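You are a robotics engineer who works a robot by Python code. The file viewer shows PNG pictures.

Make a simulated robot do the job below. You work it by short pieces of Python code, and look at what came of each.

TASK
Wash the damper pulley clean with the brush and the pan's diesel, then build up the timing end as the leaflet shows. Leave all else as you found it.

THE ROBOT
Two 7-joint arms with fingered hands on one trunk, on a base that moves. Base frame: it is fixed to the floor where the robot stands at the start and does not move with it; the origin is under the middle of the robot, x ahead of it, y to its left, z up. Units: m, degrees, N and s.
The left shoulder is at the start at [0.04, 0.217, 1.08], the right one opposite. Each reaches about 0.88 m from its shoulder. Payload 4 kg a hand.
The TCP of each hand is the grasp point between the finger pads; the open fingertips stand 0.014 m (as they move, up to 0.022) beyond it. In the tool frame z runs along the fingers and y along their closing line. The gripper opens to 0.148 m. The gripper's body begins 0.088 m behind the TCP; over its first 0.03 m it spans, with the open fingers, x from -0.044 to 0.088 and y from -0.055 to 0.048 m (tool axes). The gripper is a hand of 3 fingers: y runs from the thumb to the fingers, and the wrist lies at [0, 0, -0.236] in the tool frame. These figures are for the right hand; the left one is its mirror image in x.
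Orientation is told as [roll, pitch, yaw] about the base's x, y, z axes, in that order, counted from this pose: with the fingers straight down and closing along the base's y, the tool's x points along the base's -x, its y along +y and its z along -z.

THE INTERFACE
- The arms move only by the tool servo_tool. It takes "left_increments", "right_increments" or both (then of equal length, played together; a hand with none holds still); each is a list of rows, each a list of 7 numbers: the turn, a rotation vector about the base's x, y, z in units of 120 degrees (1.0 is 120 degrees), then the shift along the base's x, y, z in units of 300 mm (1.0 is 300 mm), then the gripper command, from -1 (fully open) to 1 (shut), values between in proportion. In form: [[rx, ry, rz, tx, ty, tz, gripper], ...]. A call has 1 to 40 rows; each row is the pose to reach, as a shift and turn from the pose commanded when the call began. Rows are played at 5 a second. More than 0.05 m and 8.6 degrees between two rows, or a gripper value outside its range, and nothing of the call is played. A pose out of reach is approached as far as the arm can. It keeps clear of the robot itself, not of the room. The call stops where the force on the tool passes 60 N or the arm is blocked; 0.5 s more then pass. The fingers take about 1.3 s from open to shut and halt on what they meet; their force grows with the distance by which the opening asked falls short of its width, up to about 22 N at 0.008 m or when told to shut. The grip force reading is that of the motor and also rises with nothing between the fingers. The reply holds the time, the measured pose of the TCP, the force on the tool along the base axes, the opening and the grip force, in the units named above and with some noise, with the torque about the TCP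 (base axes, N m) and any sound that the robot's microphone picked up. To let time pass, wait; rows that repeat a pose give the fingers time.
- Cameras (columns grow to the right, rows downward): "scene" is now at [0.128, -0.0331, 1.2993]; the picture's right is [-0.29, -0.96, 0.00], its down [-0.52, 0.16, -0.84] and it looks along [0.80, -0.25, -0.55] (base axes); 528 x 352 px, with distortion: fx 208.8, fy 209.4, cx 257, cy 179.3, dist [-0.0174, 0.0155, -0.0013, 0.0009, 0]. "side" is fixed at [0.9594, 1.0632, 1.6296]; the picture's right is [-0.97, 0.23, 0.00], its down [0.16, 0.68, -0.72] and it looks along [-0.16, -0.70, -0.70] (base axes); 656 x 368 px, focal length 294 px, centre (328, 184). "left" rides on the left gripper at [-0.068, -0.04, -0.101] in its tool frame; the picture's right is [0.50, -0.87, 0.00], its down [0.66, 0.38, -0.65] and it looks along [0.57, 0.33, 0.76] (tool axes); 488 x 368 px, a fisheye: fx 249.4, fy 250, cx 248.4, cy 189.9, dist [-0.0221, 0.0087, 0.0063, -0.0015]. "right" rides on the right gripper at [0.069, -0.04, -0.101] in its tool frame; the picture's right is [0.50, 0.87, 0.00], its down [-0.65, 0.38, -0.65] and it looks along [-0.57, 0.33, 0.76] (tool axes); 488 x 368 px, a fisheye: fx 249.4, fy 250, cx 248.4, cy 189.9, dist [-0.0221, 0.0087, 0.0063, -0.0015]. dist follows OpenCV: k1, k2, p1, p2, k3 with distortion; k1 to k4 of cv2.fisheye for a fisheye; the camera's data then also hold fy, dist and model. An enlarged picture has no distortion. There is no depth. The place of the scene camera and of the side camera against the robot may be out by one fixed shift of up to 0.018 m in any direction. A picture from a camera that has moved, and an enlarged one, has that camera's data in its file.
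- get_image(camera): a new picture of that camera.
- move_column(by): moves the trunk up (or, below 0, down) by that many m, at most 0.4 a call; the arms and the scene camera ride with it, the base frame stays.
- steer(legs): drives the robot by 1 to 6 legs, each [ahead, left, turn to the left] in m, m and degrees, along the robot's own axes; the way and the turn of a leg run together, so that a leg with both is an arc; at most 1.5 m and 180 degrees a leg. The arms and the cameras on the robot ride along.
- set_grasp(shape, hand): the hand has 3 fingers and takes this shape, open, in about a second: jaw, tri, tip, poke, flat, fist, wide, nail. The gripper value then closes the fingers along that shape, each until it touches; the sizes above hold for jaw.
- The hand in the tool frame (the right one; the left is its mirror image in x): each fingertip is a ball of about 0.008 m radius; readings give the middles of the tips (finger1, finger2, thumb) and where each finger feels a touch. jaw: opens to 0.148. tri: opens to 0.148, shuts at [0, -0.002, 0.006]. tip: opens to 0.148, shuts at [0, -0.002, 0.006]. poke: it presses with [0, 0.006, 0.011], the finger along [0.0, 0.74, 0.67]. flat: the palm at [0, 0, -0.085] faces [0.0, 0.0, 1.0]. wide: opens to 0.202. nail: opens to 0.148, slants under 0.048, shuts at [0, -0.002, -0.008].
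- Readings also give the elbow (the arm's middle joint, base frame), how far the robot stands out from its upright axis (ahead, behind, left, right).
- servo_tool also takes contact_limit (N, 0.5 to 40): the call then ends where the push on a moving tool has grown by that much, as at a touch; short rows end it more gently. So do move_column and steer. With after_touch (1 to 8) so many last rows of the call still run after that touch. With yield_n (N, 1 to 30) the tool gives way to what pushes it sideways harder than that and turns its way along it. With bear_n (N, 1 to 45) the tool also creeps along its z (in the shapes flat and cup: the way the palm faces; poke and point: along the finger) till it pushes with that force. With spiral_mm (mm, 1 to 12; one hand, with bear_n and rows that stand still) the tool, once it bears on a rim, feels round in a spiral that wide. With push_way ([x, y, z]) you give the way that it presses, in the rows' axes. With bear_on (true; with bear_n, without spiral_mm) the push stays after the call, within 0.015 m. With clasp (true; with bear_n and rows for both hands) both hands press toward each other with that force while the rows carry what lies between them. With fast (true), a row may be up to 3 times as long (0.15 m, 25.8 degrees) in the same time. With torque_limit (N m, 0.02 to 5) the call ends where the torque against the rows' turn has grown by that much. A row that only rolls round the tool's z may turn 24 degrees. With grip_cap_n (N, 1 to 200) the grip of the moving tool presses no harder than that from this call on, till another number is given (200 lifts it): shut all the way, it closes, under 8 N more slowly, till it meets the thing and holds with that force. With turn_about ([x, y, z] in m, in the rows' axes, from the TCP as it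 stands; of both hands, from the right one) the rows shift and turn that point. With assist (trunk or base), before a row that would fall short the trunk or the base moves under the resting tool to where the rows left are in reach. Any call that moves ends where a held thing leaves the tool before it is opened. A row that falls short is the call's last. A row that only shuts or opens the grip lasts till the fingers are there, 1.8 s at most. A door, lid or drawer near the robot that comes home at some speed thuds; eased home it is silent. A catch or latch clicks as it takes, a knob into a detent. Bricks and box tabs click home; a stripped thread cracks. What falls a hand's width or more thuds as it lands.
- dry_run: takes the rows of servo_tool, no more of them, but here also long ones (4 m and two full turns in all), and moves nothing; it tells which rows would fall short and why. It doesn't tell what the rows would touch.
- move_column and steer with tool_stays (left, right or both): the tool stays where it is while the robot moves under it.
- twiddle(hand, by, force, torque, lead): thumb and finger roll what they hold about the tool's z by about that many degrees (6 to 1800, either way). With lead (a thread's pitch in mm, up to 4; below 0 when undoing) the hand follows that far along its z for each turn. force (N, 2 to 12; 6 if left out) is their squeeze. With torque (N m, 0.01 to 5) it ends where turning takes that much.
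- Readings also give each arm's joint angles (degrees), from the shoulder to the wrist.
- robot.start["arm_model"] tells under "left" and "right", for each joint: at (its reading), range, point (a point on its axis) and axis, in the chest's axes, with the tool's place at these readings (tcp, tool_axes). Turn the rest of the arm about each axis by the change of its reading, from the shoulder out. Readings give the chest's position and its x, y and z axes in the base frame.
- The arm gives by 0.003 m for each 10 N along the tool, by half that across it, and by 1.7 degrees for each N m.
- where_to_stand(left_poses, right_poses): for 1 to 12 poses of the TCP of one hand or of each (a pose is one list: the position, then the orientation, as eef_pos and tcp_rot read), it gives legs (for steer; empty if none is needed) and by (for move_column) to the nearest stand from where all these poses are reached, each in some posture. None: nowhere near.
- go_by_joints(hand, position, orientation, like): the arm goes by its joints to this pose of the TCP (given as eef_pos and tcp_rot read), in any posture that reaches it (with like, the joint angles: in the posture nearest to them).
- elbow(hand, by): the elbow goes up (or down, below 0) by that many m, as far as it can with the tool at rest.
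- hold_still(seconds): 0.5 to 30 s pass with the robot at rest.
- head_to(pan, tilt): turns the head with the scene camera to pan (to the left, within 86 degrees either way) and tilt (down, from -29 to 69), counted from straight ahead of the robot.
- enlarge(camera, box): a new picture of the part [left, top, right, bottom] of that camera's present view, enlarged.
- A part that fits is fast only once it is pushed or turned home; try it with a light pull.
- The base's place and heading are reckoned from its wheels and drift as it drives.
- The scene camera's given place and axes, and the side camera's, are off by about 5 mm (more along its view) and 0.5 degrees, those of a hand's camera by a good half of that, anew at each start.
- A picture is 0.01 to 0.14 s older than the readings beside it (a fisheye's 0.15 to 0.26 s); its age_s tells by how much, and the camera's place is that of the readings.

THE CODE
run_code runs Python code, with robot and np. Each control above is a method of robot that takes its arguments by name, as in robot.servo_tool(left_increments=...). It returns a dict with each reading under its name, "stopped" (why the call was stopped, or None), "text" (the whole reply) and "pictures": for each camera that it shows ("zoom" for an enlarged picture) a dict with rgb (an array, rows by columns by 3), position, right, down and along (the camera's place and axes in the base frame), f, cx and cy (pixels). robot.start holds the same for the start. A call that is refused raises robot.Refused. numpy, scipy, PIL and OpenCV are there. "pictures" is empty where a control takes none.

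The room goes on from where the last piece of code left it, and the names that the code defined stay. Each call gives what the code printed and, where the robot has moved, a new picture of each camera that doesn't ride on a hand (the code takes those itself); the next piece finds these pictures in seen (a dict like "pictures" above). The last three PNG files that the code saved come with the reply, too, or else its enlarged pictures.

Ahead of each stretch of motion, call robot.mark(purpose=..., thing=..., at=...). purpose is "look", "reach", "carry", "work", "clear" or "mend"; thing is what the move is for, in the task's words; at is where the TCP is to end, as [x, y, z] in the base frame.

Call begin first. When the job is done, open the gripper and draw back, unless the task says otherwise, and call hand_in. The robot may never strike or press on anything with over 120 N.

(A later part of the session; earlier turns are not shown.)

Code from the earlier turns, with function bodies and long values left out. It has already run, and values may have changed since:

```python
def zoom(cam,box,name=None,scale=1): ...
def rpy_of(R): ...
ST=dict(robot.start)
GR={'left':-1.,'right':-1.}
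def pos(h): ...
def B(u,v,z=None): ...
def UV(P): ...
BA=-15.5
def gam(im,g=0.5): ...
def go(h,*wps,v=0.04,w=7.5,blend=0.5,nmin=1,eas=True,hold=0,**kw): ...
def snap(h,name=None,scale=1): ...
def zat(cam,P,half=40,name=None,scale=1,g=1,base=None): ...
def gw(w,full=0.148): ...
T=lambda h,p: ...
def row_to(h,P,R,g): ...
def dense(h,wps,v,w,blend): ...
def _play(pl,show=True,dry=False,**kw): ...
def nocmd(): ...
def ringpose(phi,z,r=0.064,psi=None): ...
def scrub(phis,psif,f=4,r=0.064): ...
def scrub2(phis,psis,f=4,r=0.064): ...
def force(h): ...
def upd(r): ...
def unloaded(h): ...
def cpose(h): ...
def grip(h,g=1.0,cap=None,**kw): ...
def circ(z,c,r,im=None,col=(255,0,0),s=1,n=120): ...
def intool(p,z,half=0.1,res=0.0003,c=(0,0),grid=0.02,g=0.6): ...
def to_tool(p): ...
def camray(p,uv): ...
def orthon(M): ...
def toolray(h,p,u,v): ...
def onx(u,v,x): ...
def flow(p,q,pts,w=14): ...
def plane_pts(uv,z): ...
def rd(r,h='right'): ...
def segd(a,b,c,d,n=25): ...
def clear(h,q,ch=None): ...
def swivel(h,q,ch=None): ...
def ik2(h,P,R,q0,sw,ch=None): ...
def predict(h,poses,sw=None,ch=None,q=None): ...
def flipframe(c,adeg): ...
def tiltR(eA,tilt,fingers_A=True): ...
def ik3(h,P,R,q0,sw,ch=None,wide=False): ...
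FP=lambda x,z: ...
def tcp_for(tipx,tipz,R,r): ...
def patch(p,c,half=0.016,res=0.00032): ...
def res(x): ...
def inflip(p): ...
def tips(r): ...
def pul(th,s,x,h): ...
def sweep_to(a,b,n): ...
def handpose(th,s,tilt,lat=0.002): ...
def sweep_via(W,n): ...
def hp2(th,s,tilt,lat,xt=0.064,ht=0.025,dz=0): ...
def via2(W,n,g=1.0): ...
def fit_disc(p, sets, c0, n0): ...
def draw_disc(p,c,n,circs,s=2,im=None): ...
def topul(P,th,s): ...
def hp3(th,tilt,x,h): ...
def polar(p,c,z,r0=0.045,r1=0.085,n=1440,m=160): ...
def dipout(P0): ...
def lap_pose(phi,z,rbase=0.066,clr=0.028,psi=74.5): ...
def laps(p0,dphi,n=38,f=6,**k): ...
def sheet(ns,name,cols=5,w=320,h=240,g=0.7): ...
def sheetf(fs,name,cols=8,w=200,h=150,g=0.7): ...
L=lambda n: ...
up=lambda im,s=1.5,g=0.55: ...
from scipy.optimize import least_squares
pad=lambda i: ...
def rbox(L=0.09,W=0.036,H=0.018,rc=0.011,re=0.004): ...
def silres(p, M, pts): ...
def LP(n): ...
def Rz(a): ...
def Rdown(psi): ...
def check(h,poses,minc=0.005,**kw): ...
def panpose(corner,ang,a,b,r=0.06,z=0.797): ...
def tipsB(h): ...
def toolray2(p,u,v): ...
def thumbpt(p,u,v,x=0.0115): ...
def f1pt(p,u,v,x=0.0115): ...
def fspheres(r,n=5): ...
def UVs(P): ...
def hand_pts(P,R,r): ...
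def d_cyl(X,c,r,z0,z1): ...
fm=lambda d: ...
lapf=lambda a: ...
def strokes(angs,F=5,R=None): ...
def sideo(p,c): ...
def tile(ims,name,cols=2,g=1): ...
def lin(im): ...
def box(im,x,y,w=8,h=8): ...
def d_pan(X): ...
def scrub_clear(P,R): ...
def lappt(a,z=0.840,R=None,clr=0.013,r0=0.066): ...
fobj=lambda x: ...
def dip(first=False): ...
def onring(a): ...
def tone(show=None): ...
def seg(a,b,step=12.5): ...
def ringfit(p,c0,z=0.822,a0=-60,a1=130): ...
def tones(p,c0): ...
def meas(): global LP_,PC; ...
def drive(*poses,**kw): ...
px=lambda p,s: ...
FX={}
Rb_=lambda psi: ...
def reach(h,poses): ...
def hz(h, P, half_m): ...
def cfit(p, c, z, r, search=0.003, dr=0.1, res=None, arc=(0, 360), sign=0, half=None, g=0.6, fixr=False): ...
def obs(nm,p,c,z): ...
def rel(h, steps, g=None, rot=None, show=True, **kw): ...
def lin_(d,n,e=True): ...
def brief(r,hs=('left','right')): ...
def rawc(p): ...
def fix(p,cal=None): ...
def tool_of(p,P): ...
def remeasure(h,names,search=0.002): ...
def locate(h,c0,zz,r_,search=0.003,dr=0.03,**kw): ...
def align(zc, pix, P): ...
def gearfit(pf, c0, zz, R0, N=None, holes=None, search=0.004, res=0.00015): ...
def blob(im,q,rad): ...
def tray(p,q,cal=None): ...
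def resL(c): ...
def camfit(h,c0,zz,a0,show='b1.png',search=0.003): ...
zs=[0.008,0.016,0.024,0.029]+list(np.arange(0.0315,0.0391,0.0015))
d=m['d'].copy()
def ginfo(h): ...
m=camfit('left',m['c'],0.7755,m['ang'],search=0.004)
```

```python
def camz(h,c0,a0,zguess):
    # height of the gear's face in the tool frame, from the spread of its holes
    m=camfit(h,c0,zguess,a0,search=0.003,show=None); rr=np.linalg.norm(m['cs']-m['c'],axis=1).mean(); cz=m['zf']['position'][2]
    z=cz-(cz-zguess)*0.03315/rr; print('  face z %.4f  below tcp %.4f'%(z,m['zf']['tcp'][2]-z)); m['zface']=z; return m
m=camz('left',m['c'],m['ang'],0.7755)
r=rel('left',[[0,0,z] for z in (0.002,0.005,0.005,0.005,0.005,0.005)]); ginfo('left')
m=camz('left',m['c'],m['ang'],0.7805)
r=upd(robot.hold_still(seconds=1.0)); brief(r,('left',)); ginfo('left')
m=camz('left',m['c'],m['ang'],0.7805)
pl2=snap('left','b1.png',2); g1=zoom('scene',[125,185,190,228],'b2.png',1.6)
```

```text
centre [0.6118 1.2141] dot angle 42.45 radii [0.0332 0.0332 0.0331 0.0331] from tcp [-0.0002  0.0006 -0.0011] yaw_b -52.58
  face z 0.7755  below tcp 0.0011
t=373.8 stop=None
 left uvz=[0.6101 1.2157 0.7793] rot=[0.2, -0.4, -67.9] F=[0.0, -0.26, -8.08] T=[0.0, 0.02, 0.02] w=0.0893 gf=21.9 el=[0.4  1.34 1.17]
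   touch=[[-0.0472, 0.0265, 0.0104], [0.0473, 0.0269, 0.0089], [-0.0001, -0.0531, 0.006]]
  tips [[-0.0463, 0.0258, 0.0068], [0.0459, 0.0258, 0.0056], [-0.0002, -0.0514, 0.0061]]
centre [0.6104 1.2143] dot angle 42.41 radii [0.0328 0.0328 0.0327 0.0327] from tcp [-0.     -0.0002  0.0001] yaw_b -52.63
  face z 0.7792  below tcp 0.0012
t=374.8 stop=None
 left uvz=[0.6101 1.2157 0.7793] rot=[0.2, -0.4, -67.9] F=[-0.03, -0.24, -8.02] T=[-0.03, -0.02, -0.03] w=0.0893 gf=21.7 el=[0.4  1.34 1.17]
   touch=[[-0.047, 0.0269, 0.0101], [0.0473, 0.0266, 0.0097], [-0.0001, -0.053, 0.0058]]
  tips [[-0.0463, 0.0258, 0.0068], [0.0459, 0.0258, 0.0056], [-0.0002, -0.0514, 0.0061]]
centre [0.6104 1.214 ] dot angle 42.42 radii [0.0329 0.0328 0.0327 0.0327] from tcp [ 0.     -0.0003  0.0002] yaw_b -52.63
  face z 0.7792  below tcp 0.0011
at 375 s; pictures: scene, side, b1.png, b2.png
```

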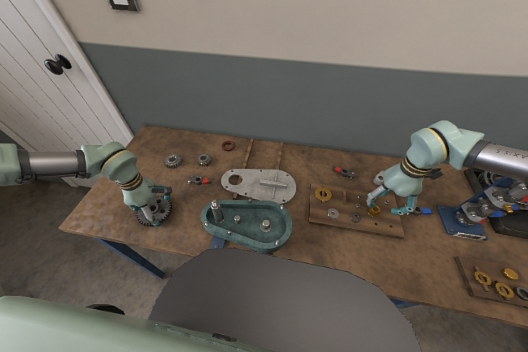

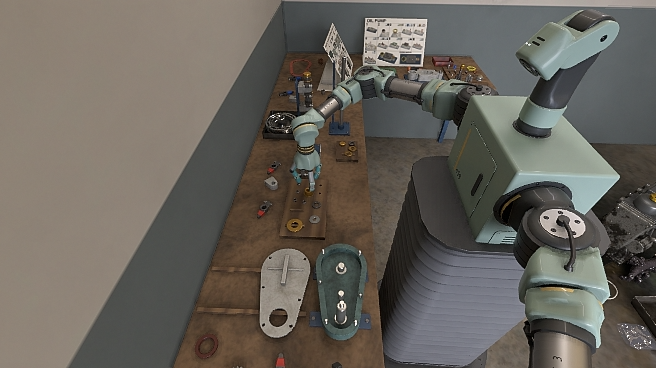

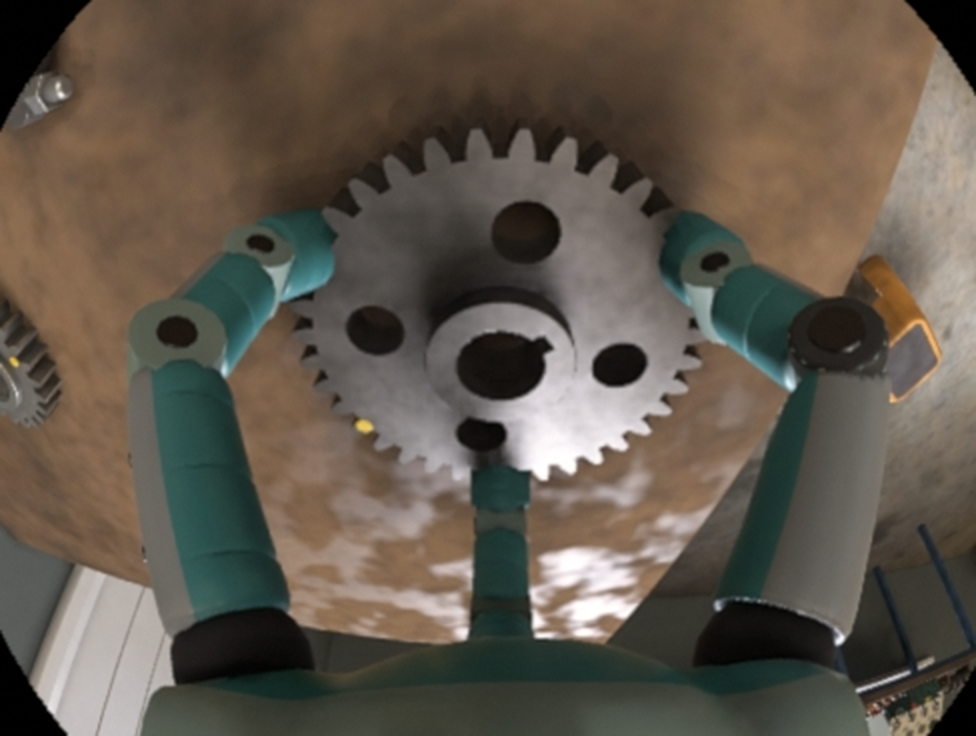

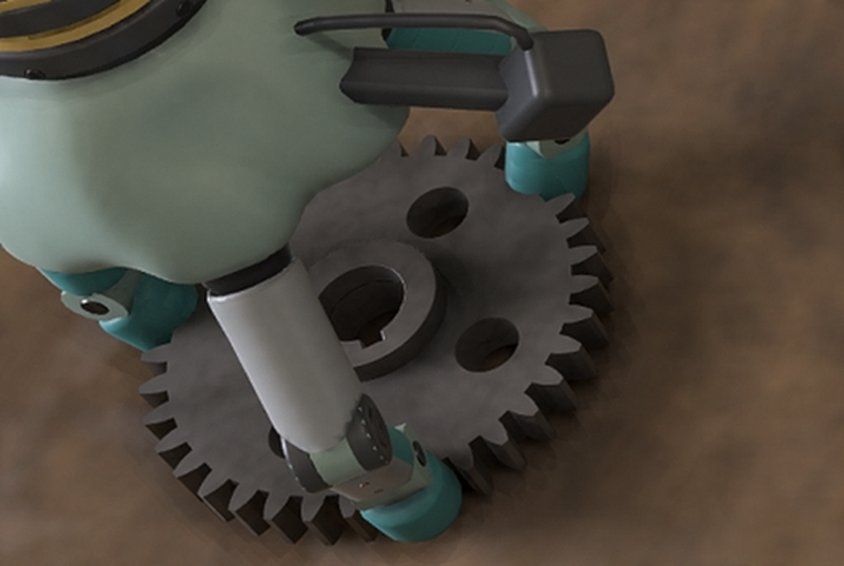

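```python
CASE=dict(c=np.array([0.6136,0.8358]),a=90.36,z=0.8283)
CM={'stBR':((-0.0394,-0.056,0.0153),0.0029),'stFR':((-0.0394,0.056,0.0153),0.0029),'stBL':((0.166,-0.0381,0.0153),0.0029),'stFL':((0.166,0.0381,0.0153),0.0029),
    'dowB':((0.0595,-0.0588,0.012),0.0028),'dowF':((0.0943,0.053,0.012),0.0028),'idler':((0.0853,0,-0.0015),0.0074),'cam':((0,0,-0.0013),0.0088),'crank':((0.144,0,0.073),0.0045)}
def casept(p,C=None):
    C=C or CASE; a=np.radians(C['a']); return B(C['c'][0]+p[0]*np.cos(a)-p[1]*np.sin(a),C['c'][1]+p[0]*np.sin(a)+p[1]*np.cos(a),C['z']+p[2])
def casefit(h,names,search=0.0025,show='b1.png',update=False,freez=True):
    ob=[];ovs=[]
    for nm in names:
        P=casept(CM[nm][0]); z=hz(h,P,0.015); zf=fix(z); c,rr,ov=cfit(zf,UV(P)[:2],P[2],CM[nm][1],search=search,dr=0.04,half=CM[nm][1]*1.3+search+0.002); ovs.append(ov); ob.append(B(*c,P[2]))
    o=zf['position']
    def res(x):
        C=dict(c=CASE['c']+x[:2],a=CASE['a']+x[2]*1000,z=CASE['z']+x[3]); out=[]
        for nm,Q in zip(names,ob):
            P=casept(CM[nm][0],C); out+=list((o+(Q-o)*(P[2]-o[2])/(Q[2]-o[2])-P)[:2])
        return np.r_[out,x[3]*(0.02 if freez else 10)]*1000
    s=least_squares(res,np.zeros(4),x_scale=0.001); C=dict(c=CASE['c']+s.x[:2],a=CASE['a']+s.x[2]*1000,z=CASE['z']+s.x[3])
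    print('case',C['c'].round(4),'a %.2f z %.4f'%(C['a'],C['z']),'res mm',np.linalg.norm(s.fun[:-1].reshape(-1,2),axis=1).round(2),'tcp',UV(zf['tcp']).round(4))
    if show: tile(ovs,show,4)
    if update: CASE.update(C)
    return C
nocmd(); P0,R0_=cpose('left'); Rc_=Rb_(-52.63+90.36-42.42)
Pc_=casept((0,0,0.045))
W=[(P0+[0,0,0.07],R0_),(B(0.612,1.1,0.94),Rb_(-40)),(B(0.613,0.93,0.94),Rb_(-15)),(Pc_+[0,0,0.04],Rc_),(Pc_,Rc_)]
r=go('left',*[(p,R,1.0) for p,R in W],v=0.03,hold=4); ginfo('left')
pl2=snap('left','b2.png',2)
C=casefit('left',['stBR','stFR','dowB'])
```

```text
t=380.4 stop=None
 left uvz=[0.6145 0.8339 0.8732] rot=[0.1, 0.2, -20.4] F=[0.35, 0.02, -8.22] T=[-0.02, 0.0, -0.05] w=0.0888 gf=22.4 el=[0.61 1.11 1.14]
   touch=[[-0.0467, 0.0272, 0.0088], [0.0451, 0.0271, 0.0082], [-0.0003, -0.0519, 0.0055]]
  tips [[-0.0456, 0.0272, 0.0065], [0.0451, 0.0266, 0.0065], [-0.0002, -0.0514, 0.0061]]
case [0.6123 0.8345] a 91.84 z 0.8293 res mm [1.37 0.86 1.03] tcp [0.6148 0.8345 0.8751]
at 380 s; pictures: scene, side, b2.png, b1.png
```

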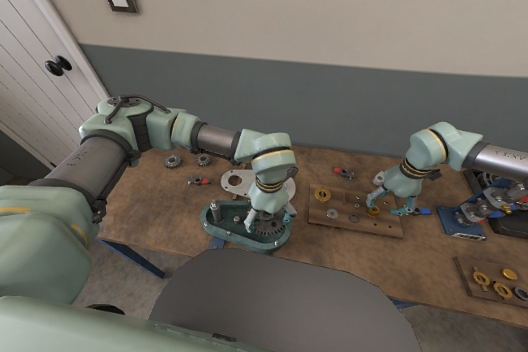

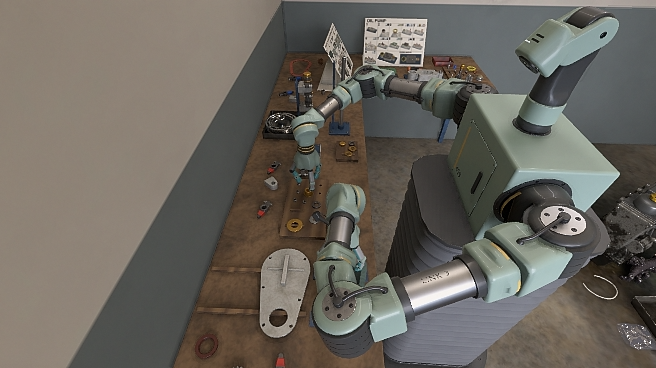

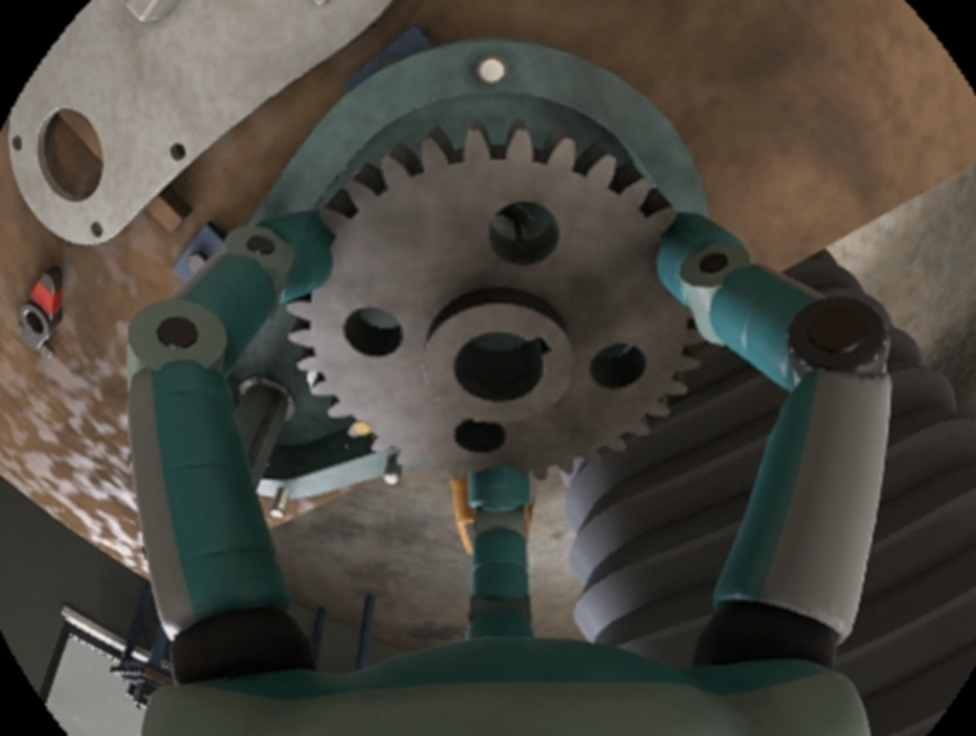

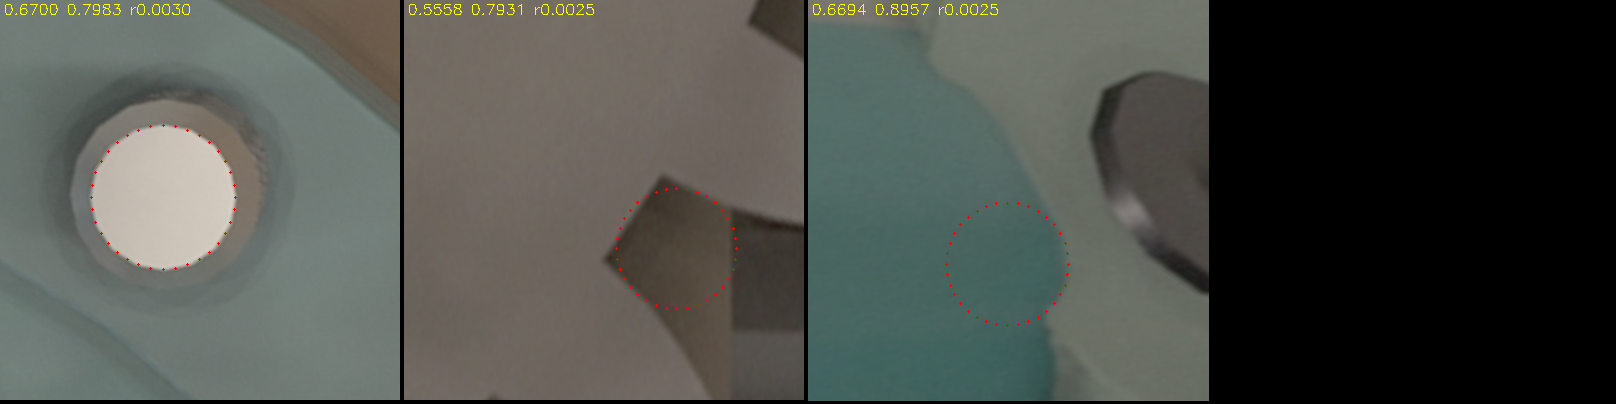

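```python
C=casefit('left',['stBR','dowF','stFL'],search=0.004)
z=hz('left',casept((-0.04,-0.05,0)),0.07); zf=fix(z)
c1,r1,o1=cfit(zf,CASE['c'],C['z'],0.0785,search=0.003,dr=0.03,arc=(-85,5),half=0.09)
c2,r2,o2=cfit(zf,CASE['c'],C['z'],0.062,search=0.003,dr=0.03,arc=(-75,0),half=0.09); print(c1,r1,c2,r2); tile([o1,o2],'b2.png',2)
m=camz('left',UV(pos('left'))[:2],90.3,0.8738)
```

```text
case [0.614  0.8375] a 90.16 z 0.8293 res mm [0.1  0.32 0.24] tcp [0.6148 0.8345 0.8751]
[0.615  0.8362] 0.07471292688037234 [0.614  0.8372] 0.06031667751435905
centre [0.614  0.8356] dot angle 90.12 radii [0.0338 0.0333 0.0334 0.0333] from tcp [-0.0008  0.0011 -0.0013] yaw_b -4.92
  face z 0.8748  below tcp 0.0004
at 380 s; pictures: b1.png, b2.png
```

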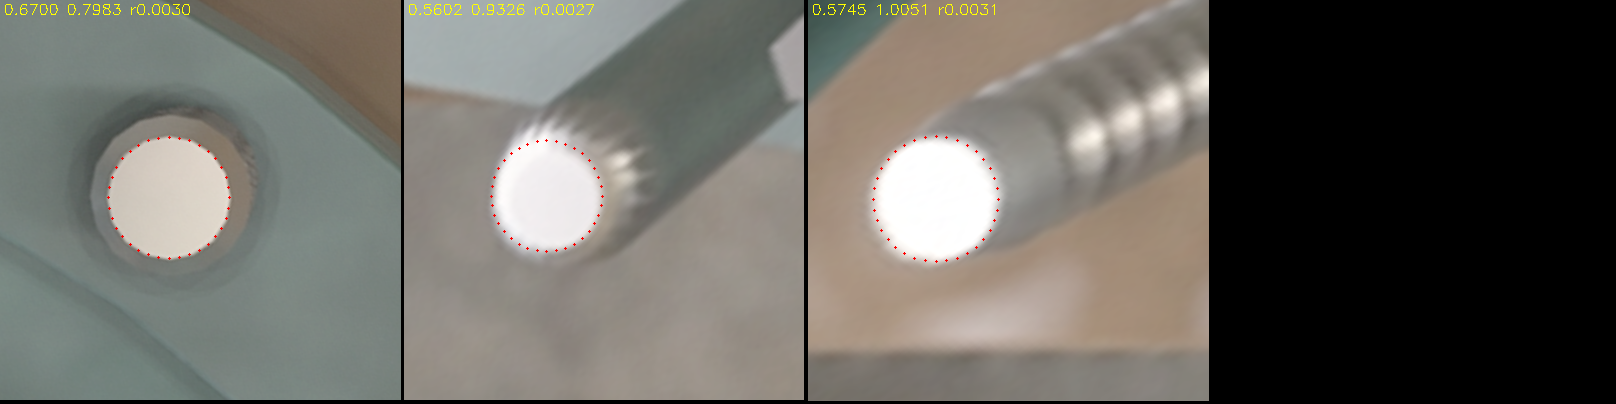

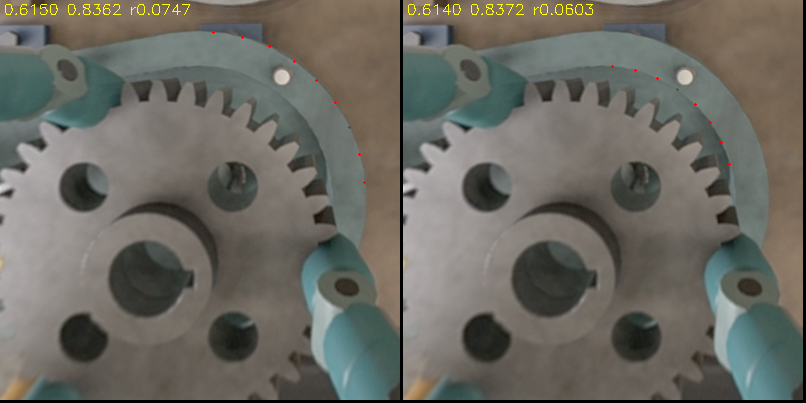

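```python
CASE.update(C)
d=B(-0.0003,0.0020,0)
r=rel('left',[d*0.5+[0,0,-0.006],d+[0,0,-0.015],d+[0,0,-0.023]]+[d+[0,0,-0.0275]]*5)
pl2=snap('left','b2.png',2)
C=casefit('left',['stBR','stFL','dowF'],search=0.002)
tcz=fix(pl2)['tcp'][2]
m=camz('left',UV(pos('left'))[:2],90.2,tcz-0.001)
mb=locate('left',m['c'],tcz-0.001+0.008,0.0112,search=0.002); mh=locate('left',m['c'],tcz-0.001+0.008,0.019,search=0.002); tile([mb['ov'],mh['ov']],'b3.png',2)
```

```text
t=382.1 stop=None
 left uvz=[0.6135 0.835  0.8466] rot=[0.1, 0.2, -20.4] F=[-0.05, 0.03, -8.12] T=[-0.02, -0.03, 0.02] w=0.0887 gf=22.4 el=[0.61 1.11 1.12]
   touch=[[-0.0461, 0.0266, 0.0095], [0.0466, 0.0262, 0.0097], [-0.0003, -0.0518, 0.0053]]
case [0.6155 0.8359] a 90.71 z 0.8292 res mm [0.7  1.6  2.16] tcp [0.615  0.8355 0.8466]
centre [0.6143 0.8365] dot angle 90.05 radii [0.0336 0.0332 0.0333 0.0332] from tcp [-0.0007  0.001  -0.001 ] yaw_b -5.00
  face z 0.8462  below tcp 0.0004
at [0.6145 0.8365] r 0.0112 from tcp uvz [-0.0005  0.001   0.007 ] tool [ 0.0006  0.001  -0.007 ]
at [0.6145 0.8366] r 0.0190 from tcp uvz [-0.0005  0.001   0.007 ] tool [ 0.0006  0.001  -0.007 ]
at 382 s; pictures: scene, side, b2.png, b1.png, b3.png
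```

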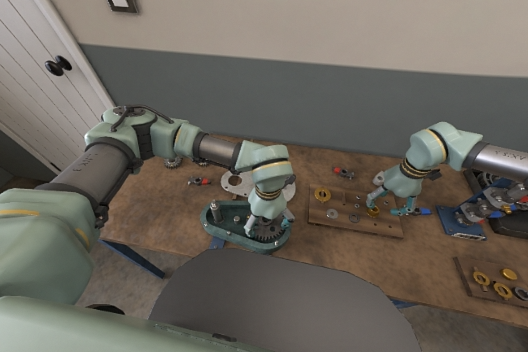

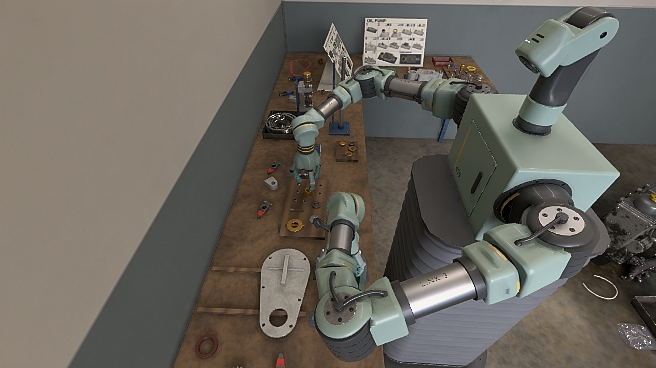

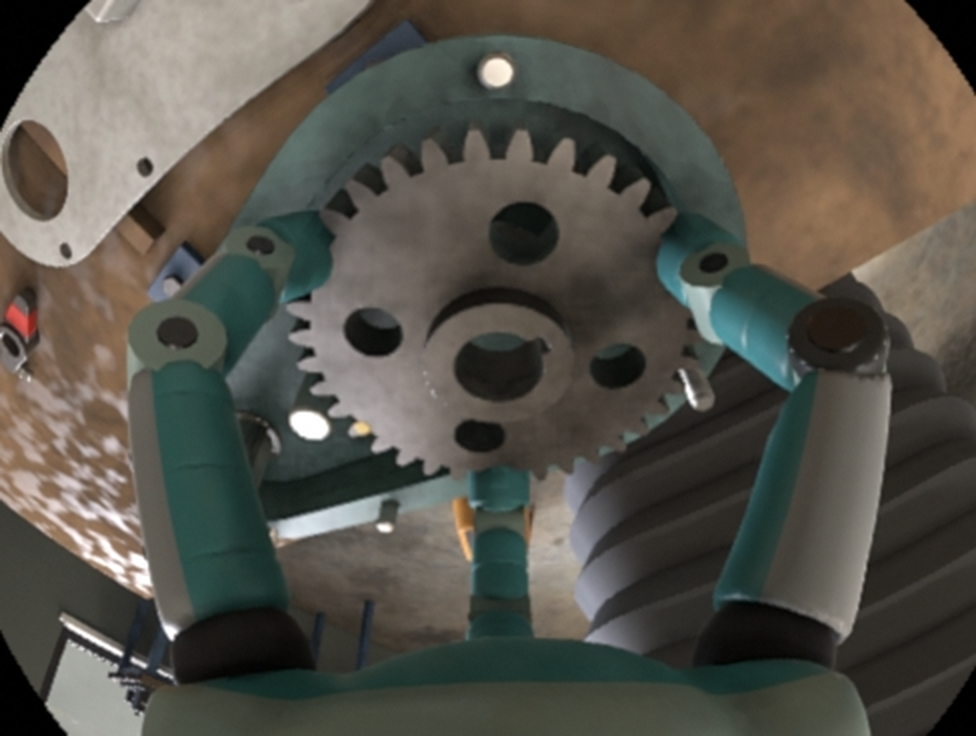

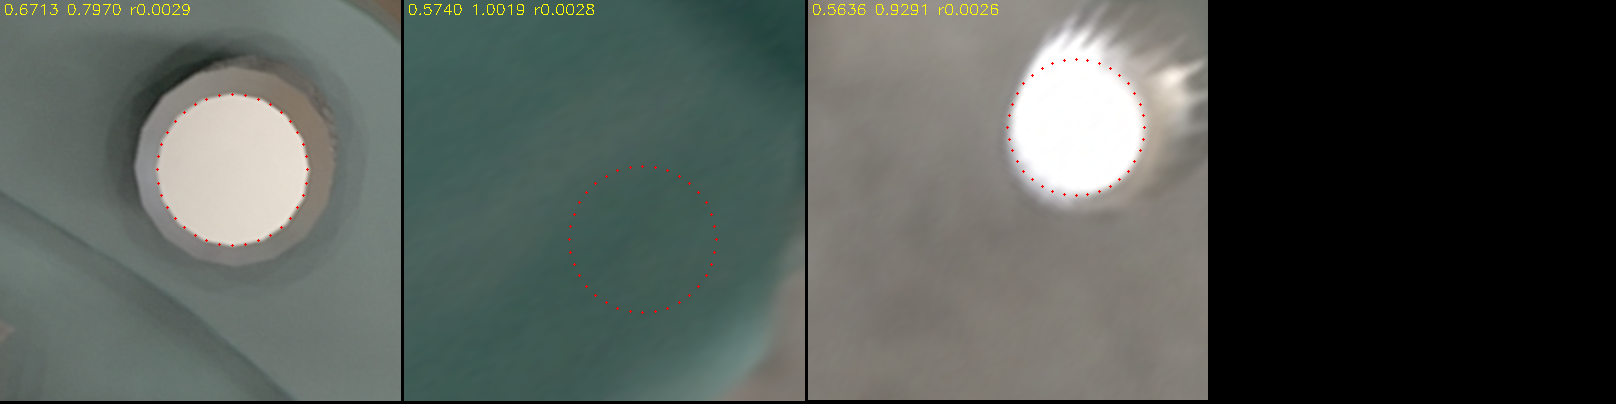

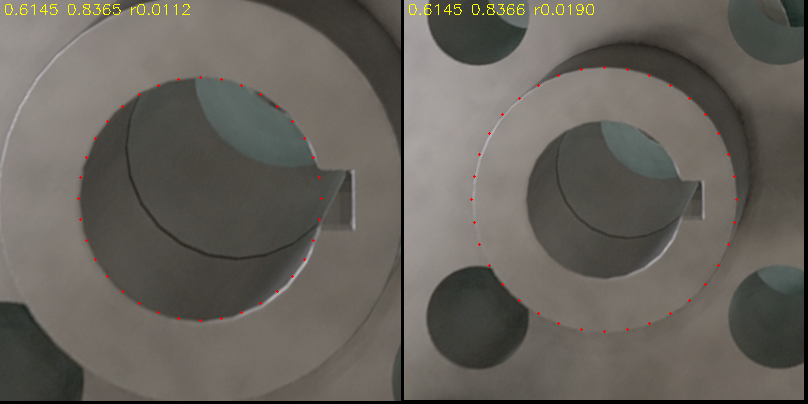

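```python
CM['idler']=((0.0853,0,-0.0015),0.0072)
C=casefit('left',['stBR','stFR','dowF','idler'],search=0.003)
print('gear minus cam axis',(mb['c']-C['c']).round(4))
```

```text
case [0.6152 0.8362] a 90.10 z 0.8284 res mm [0.14 0.45 0.68 0.57] tcp [0.615  0.8355 0.8466]
gear minus cam axis [-0.0007  0.0003]
at 382 s; pictures: b1.png
```

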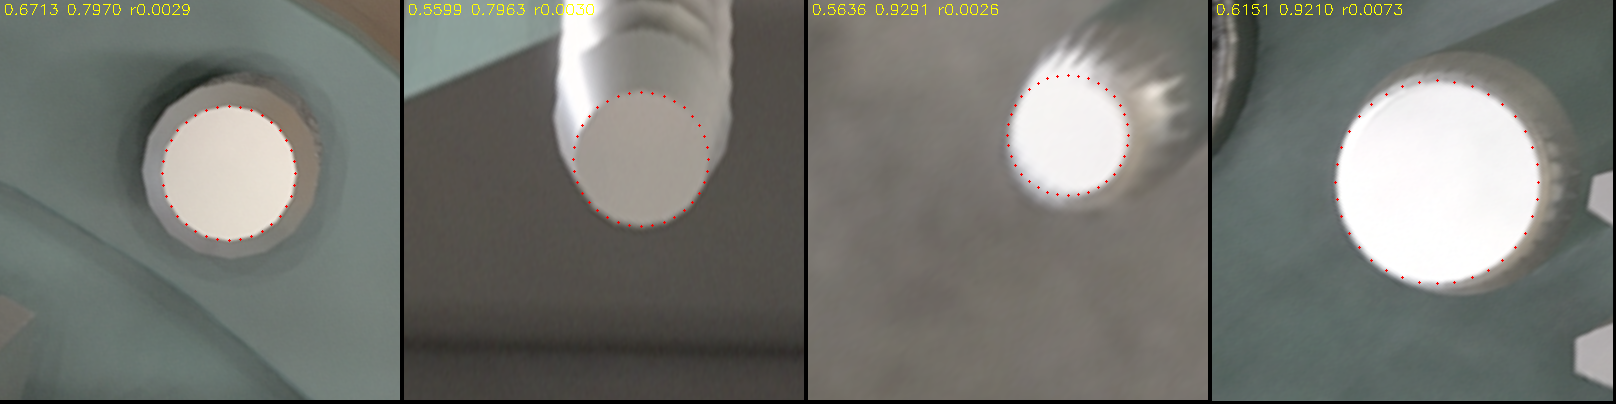

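```python
CASE.update(C); d=B(0.0007,-0.0003,0)
robot.mark(purpose='work',thing='cam gear',at=list(casept((0,0,0.012))))
r=rel('left',[d+[0,0,-z] for z in (0.0015,0.003,0.0045,0.0058,0.0065)],contact_limit=3)
if not r['stopped']:
    ws=[0.086,0.092,0.097,0.102,0.107,0.112,0.118,0.126]
    r=rel('left',[[0,0,z] for z in (0,0,0.0003,0.0008,0.0014,0.002,0.0025,0.003)],g=[gw(w) for w in ws]); ginfo('left')
pl2=snap('left','b2.png',2); zc_=zat('scene',FX['cam'],(36,24),'b3.png',1.8,g=0.7)
```

```text
t=383.4 stop=None
 left uvz=[0.6155 0.8341 0.8396] rot=[0.1, 0.2, -20.4] F=[0.4, -0.6, -8.1] T=[-0.03, 0.01, 0.0] w=0.0887 gf=21.9 el=[0.6  1.11 1.12]
   touch=[[-0.0454, 0.0269, 0.0088], [0.0465, 0.027, 0.0088], [-0.0005, -0.0524, 0.0055]]
t=386.8 stop=None
 left uvz=[0.6155 0.8356 0.8414] rot=[0.2, 0.2, -20.4] F=[0.6, 0.1, -0.1] T=[0.02, -0.01, 0.0] w=0.1231 gf=0.1 el=[0.61 1.11 1.12]
  tips [[-0.0614, 0.0363, 0.0058], [0.0614, 0.0353, 0.0057], [0.0006, -0.0712, 0.0065]]
at 387 s; pictures: scene, side, b2.png, b3.png
```

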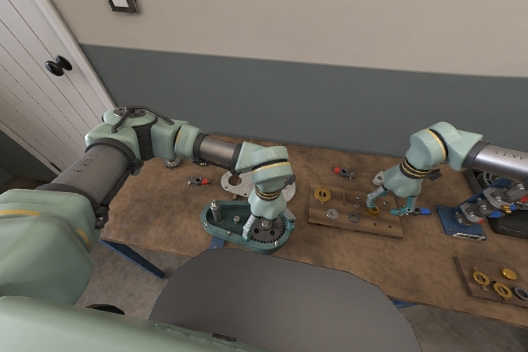

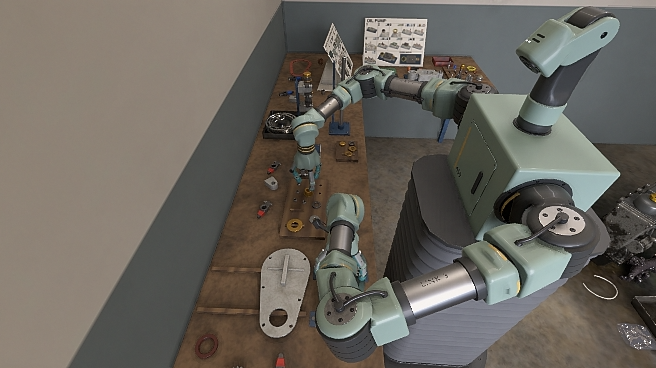

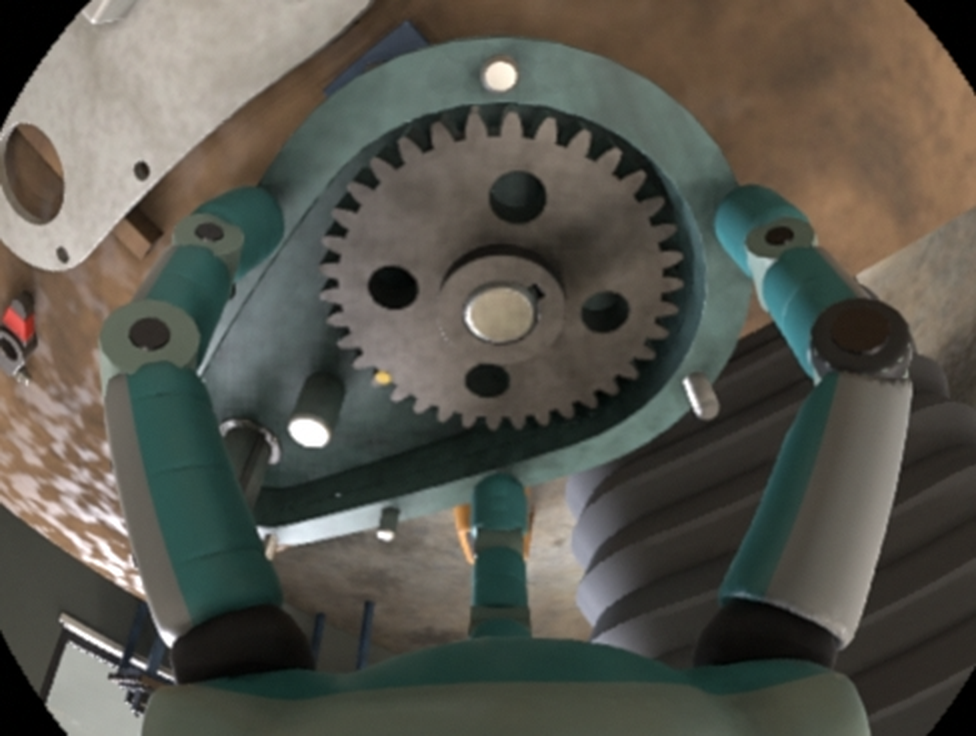

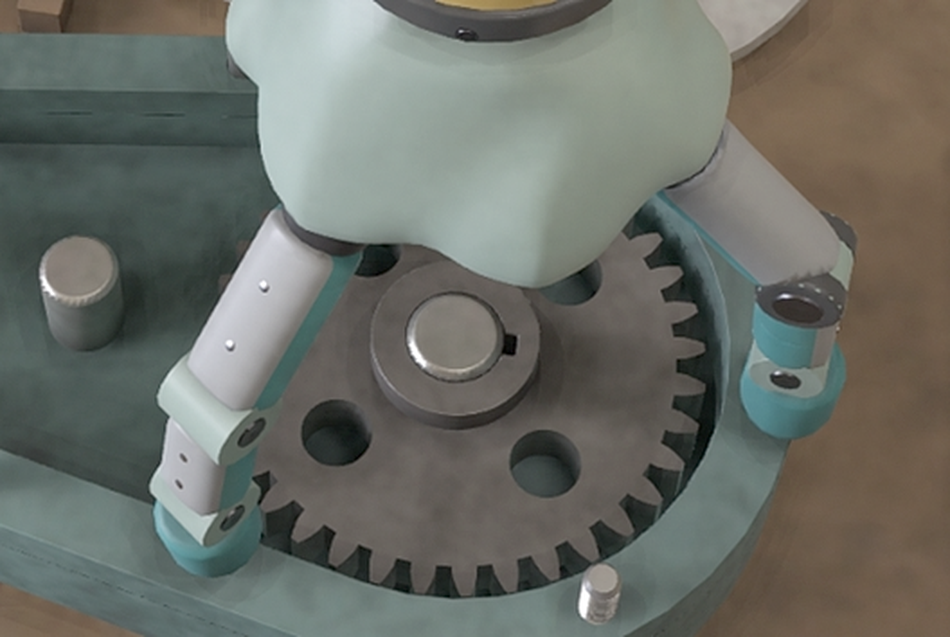

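View /workdir/runs/start0/leaflet.png

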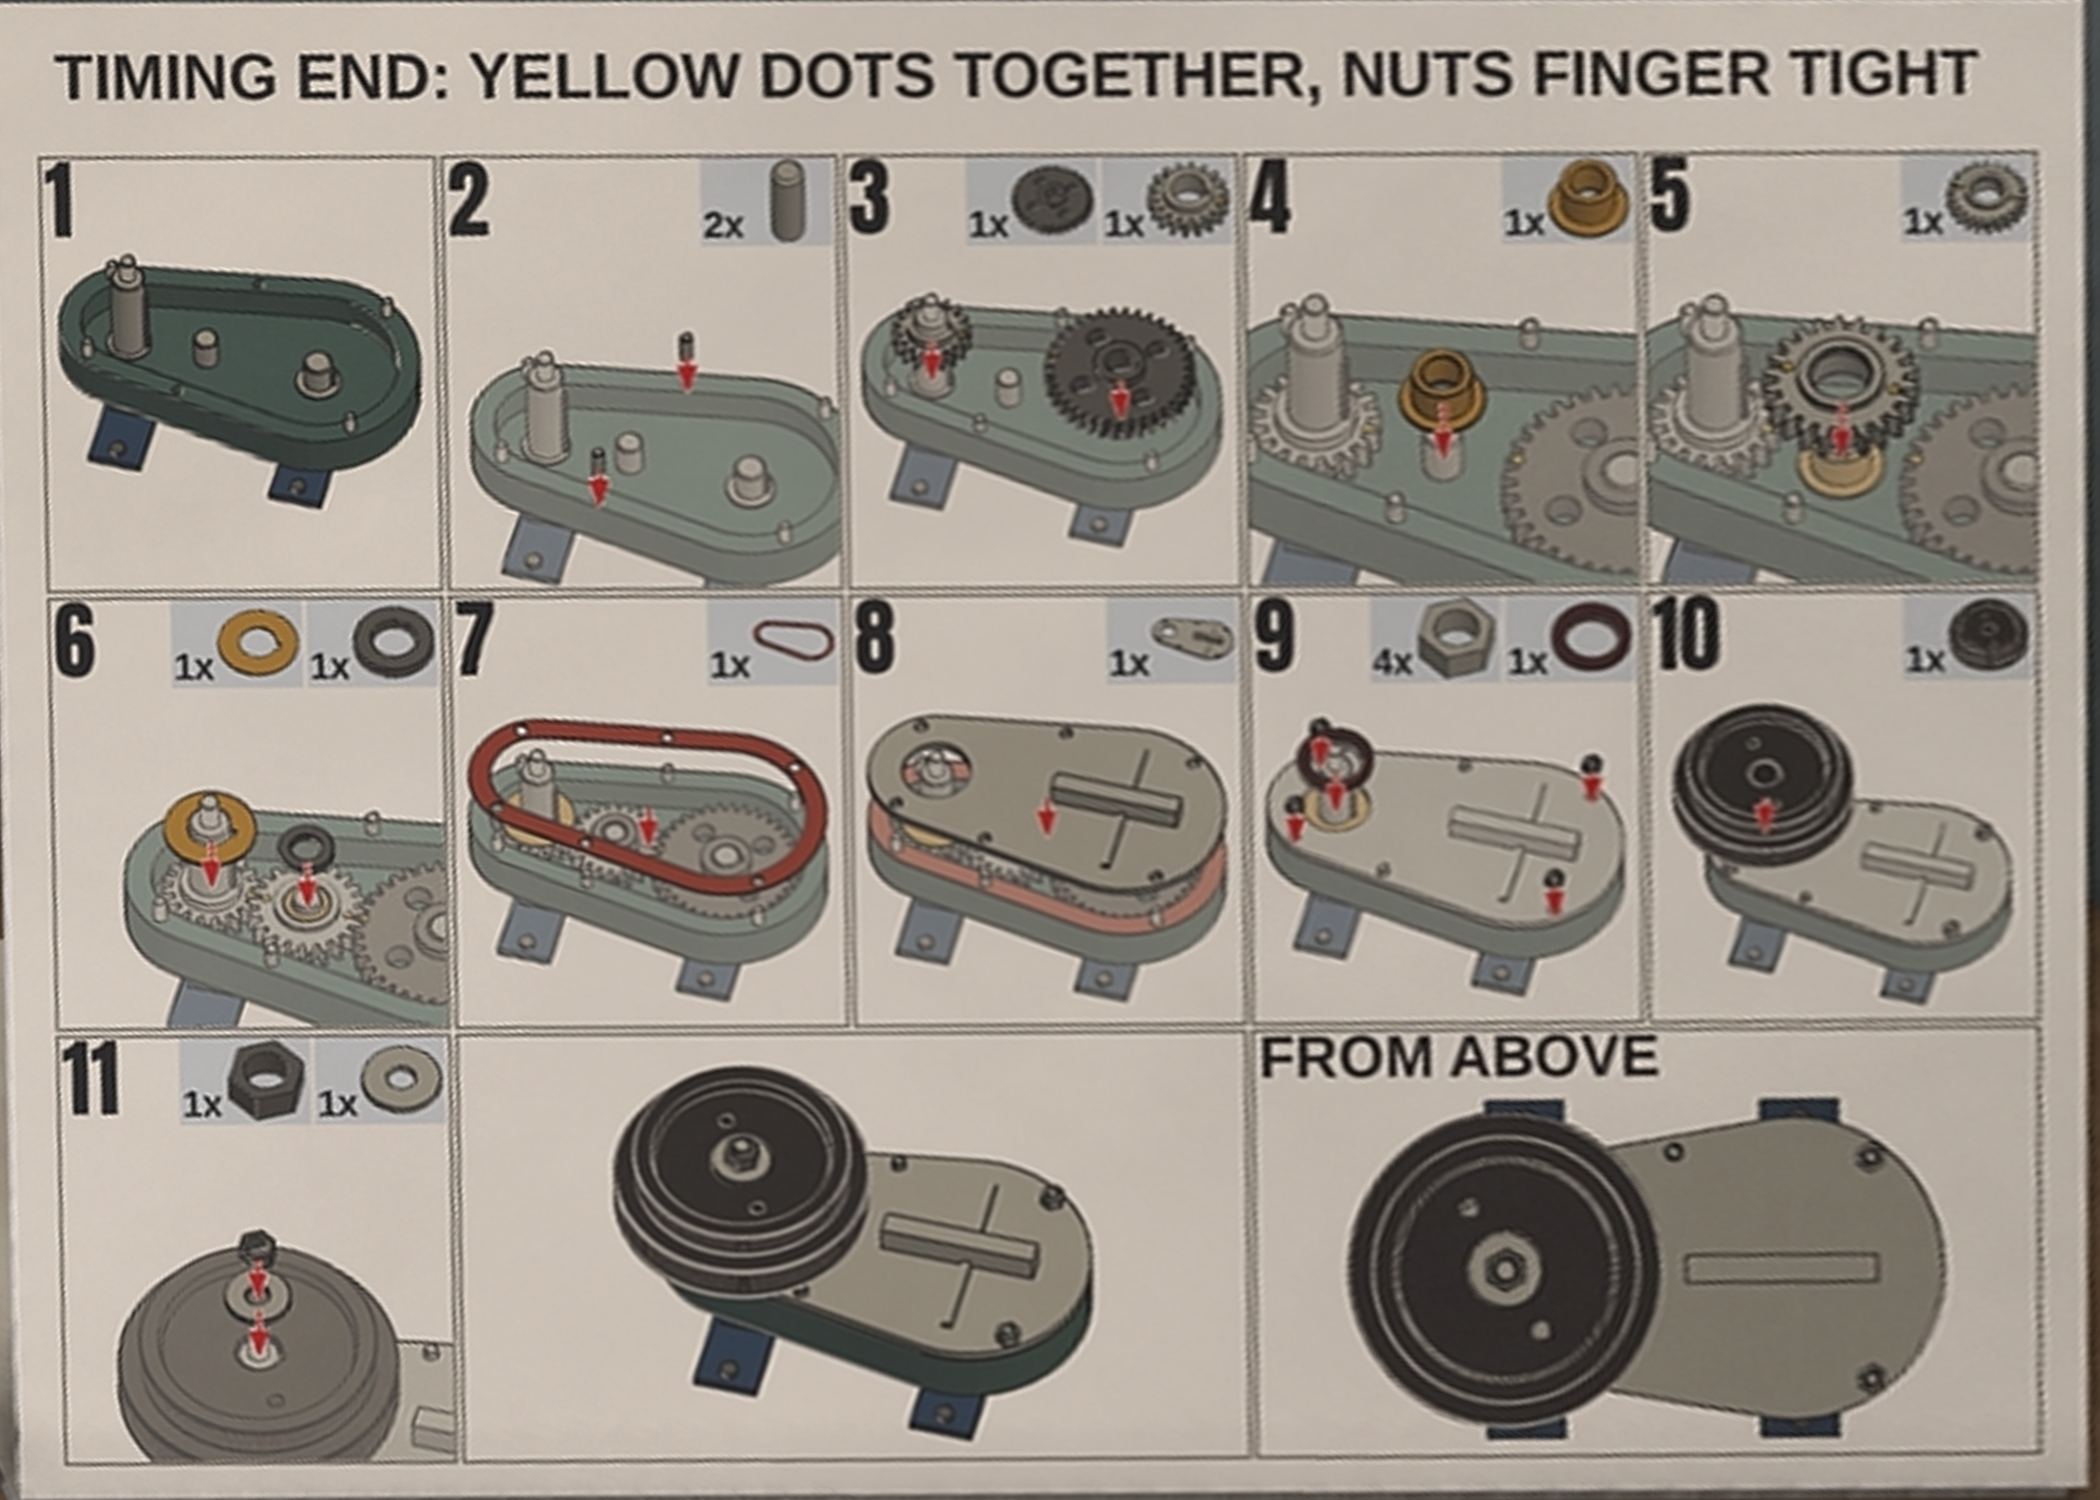

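```python
import inspect
a=robot.get_image(camera='scene')['pictures']['scene']; b=robot.get_image(camera='side')['pictures']['side']
from PIL import Image
Image.fromarray(a['rgb']).resize((1584,1056),Image.LANCZOS).save('a1.png')
Image.fromarray(b['rgb']).resize((1640,920),Image.LANCZOS).save('a2.png')
p=snap('left'); Image.fromarray(gam(p['rgb'],0.6)).resize((1220,920),Image.LANCZOS).save('a3.png')
```

```text
at 387 s; pictures: a1.png, a2.png, a3.png
```

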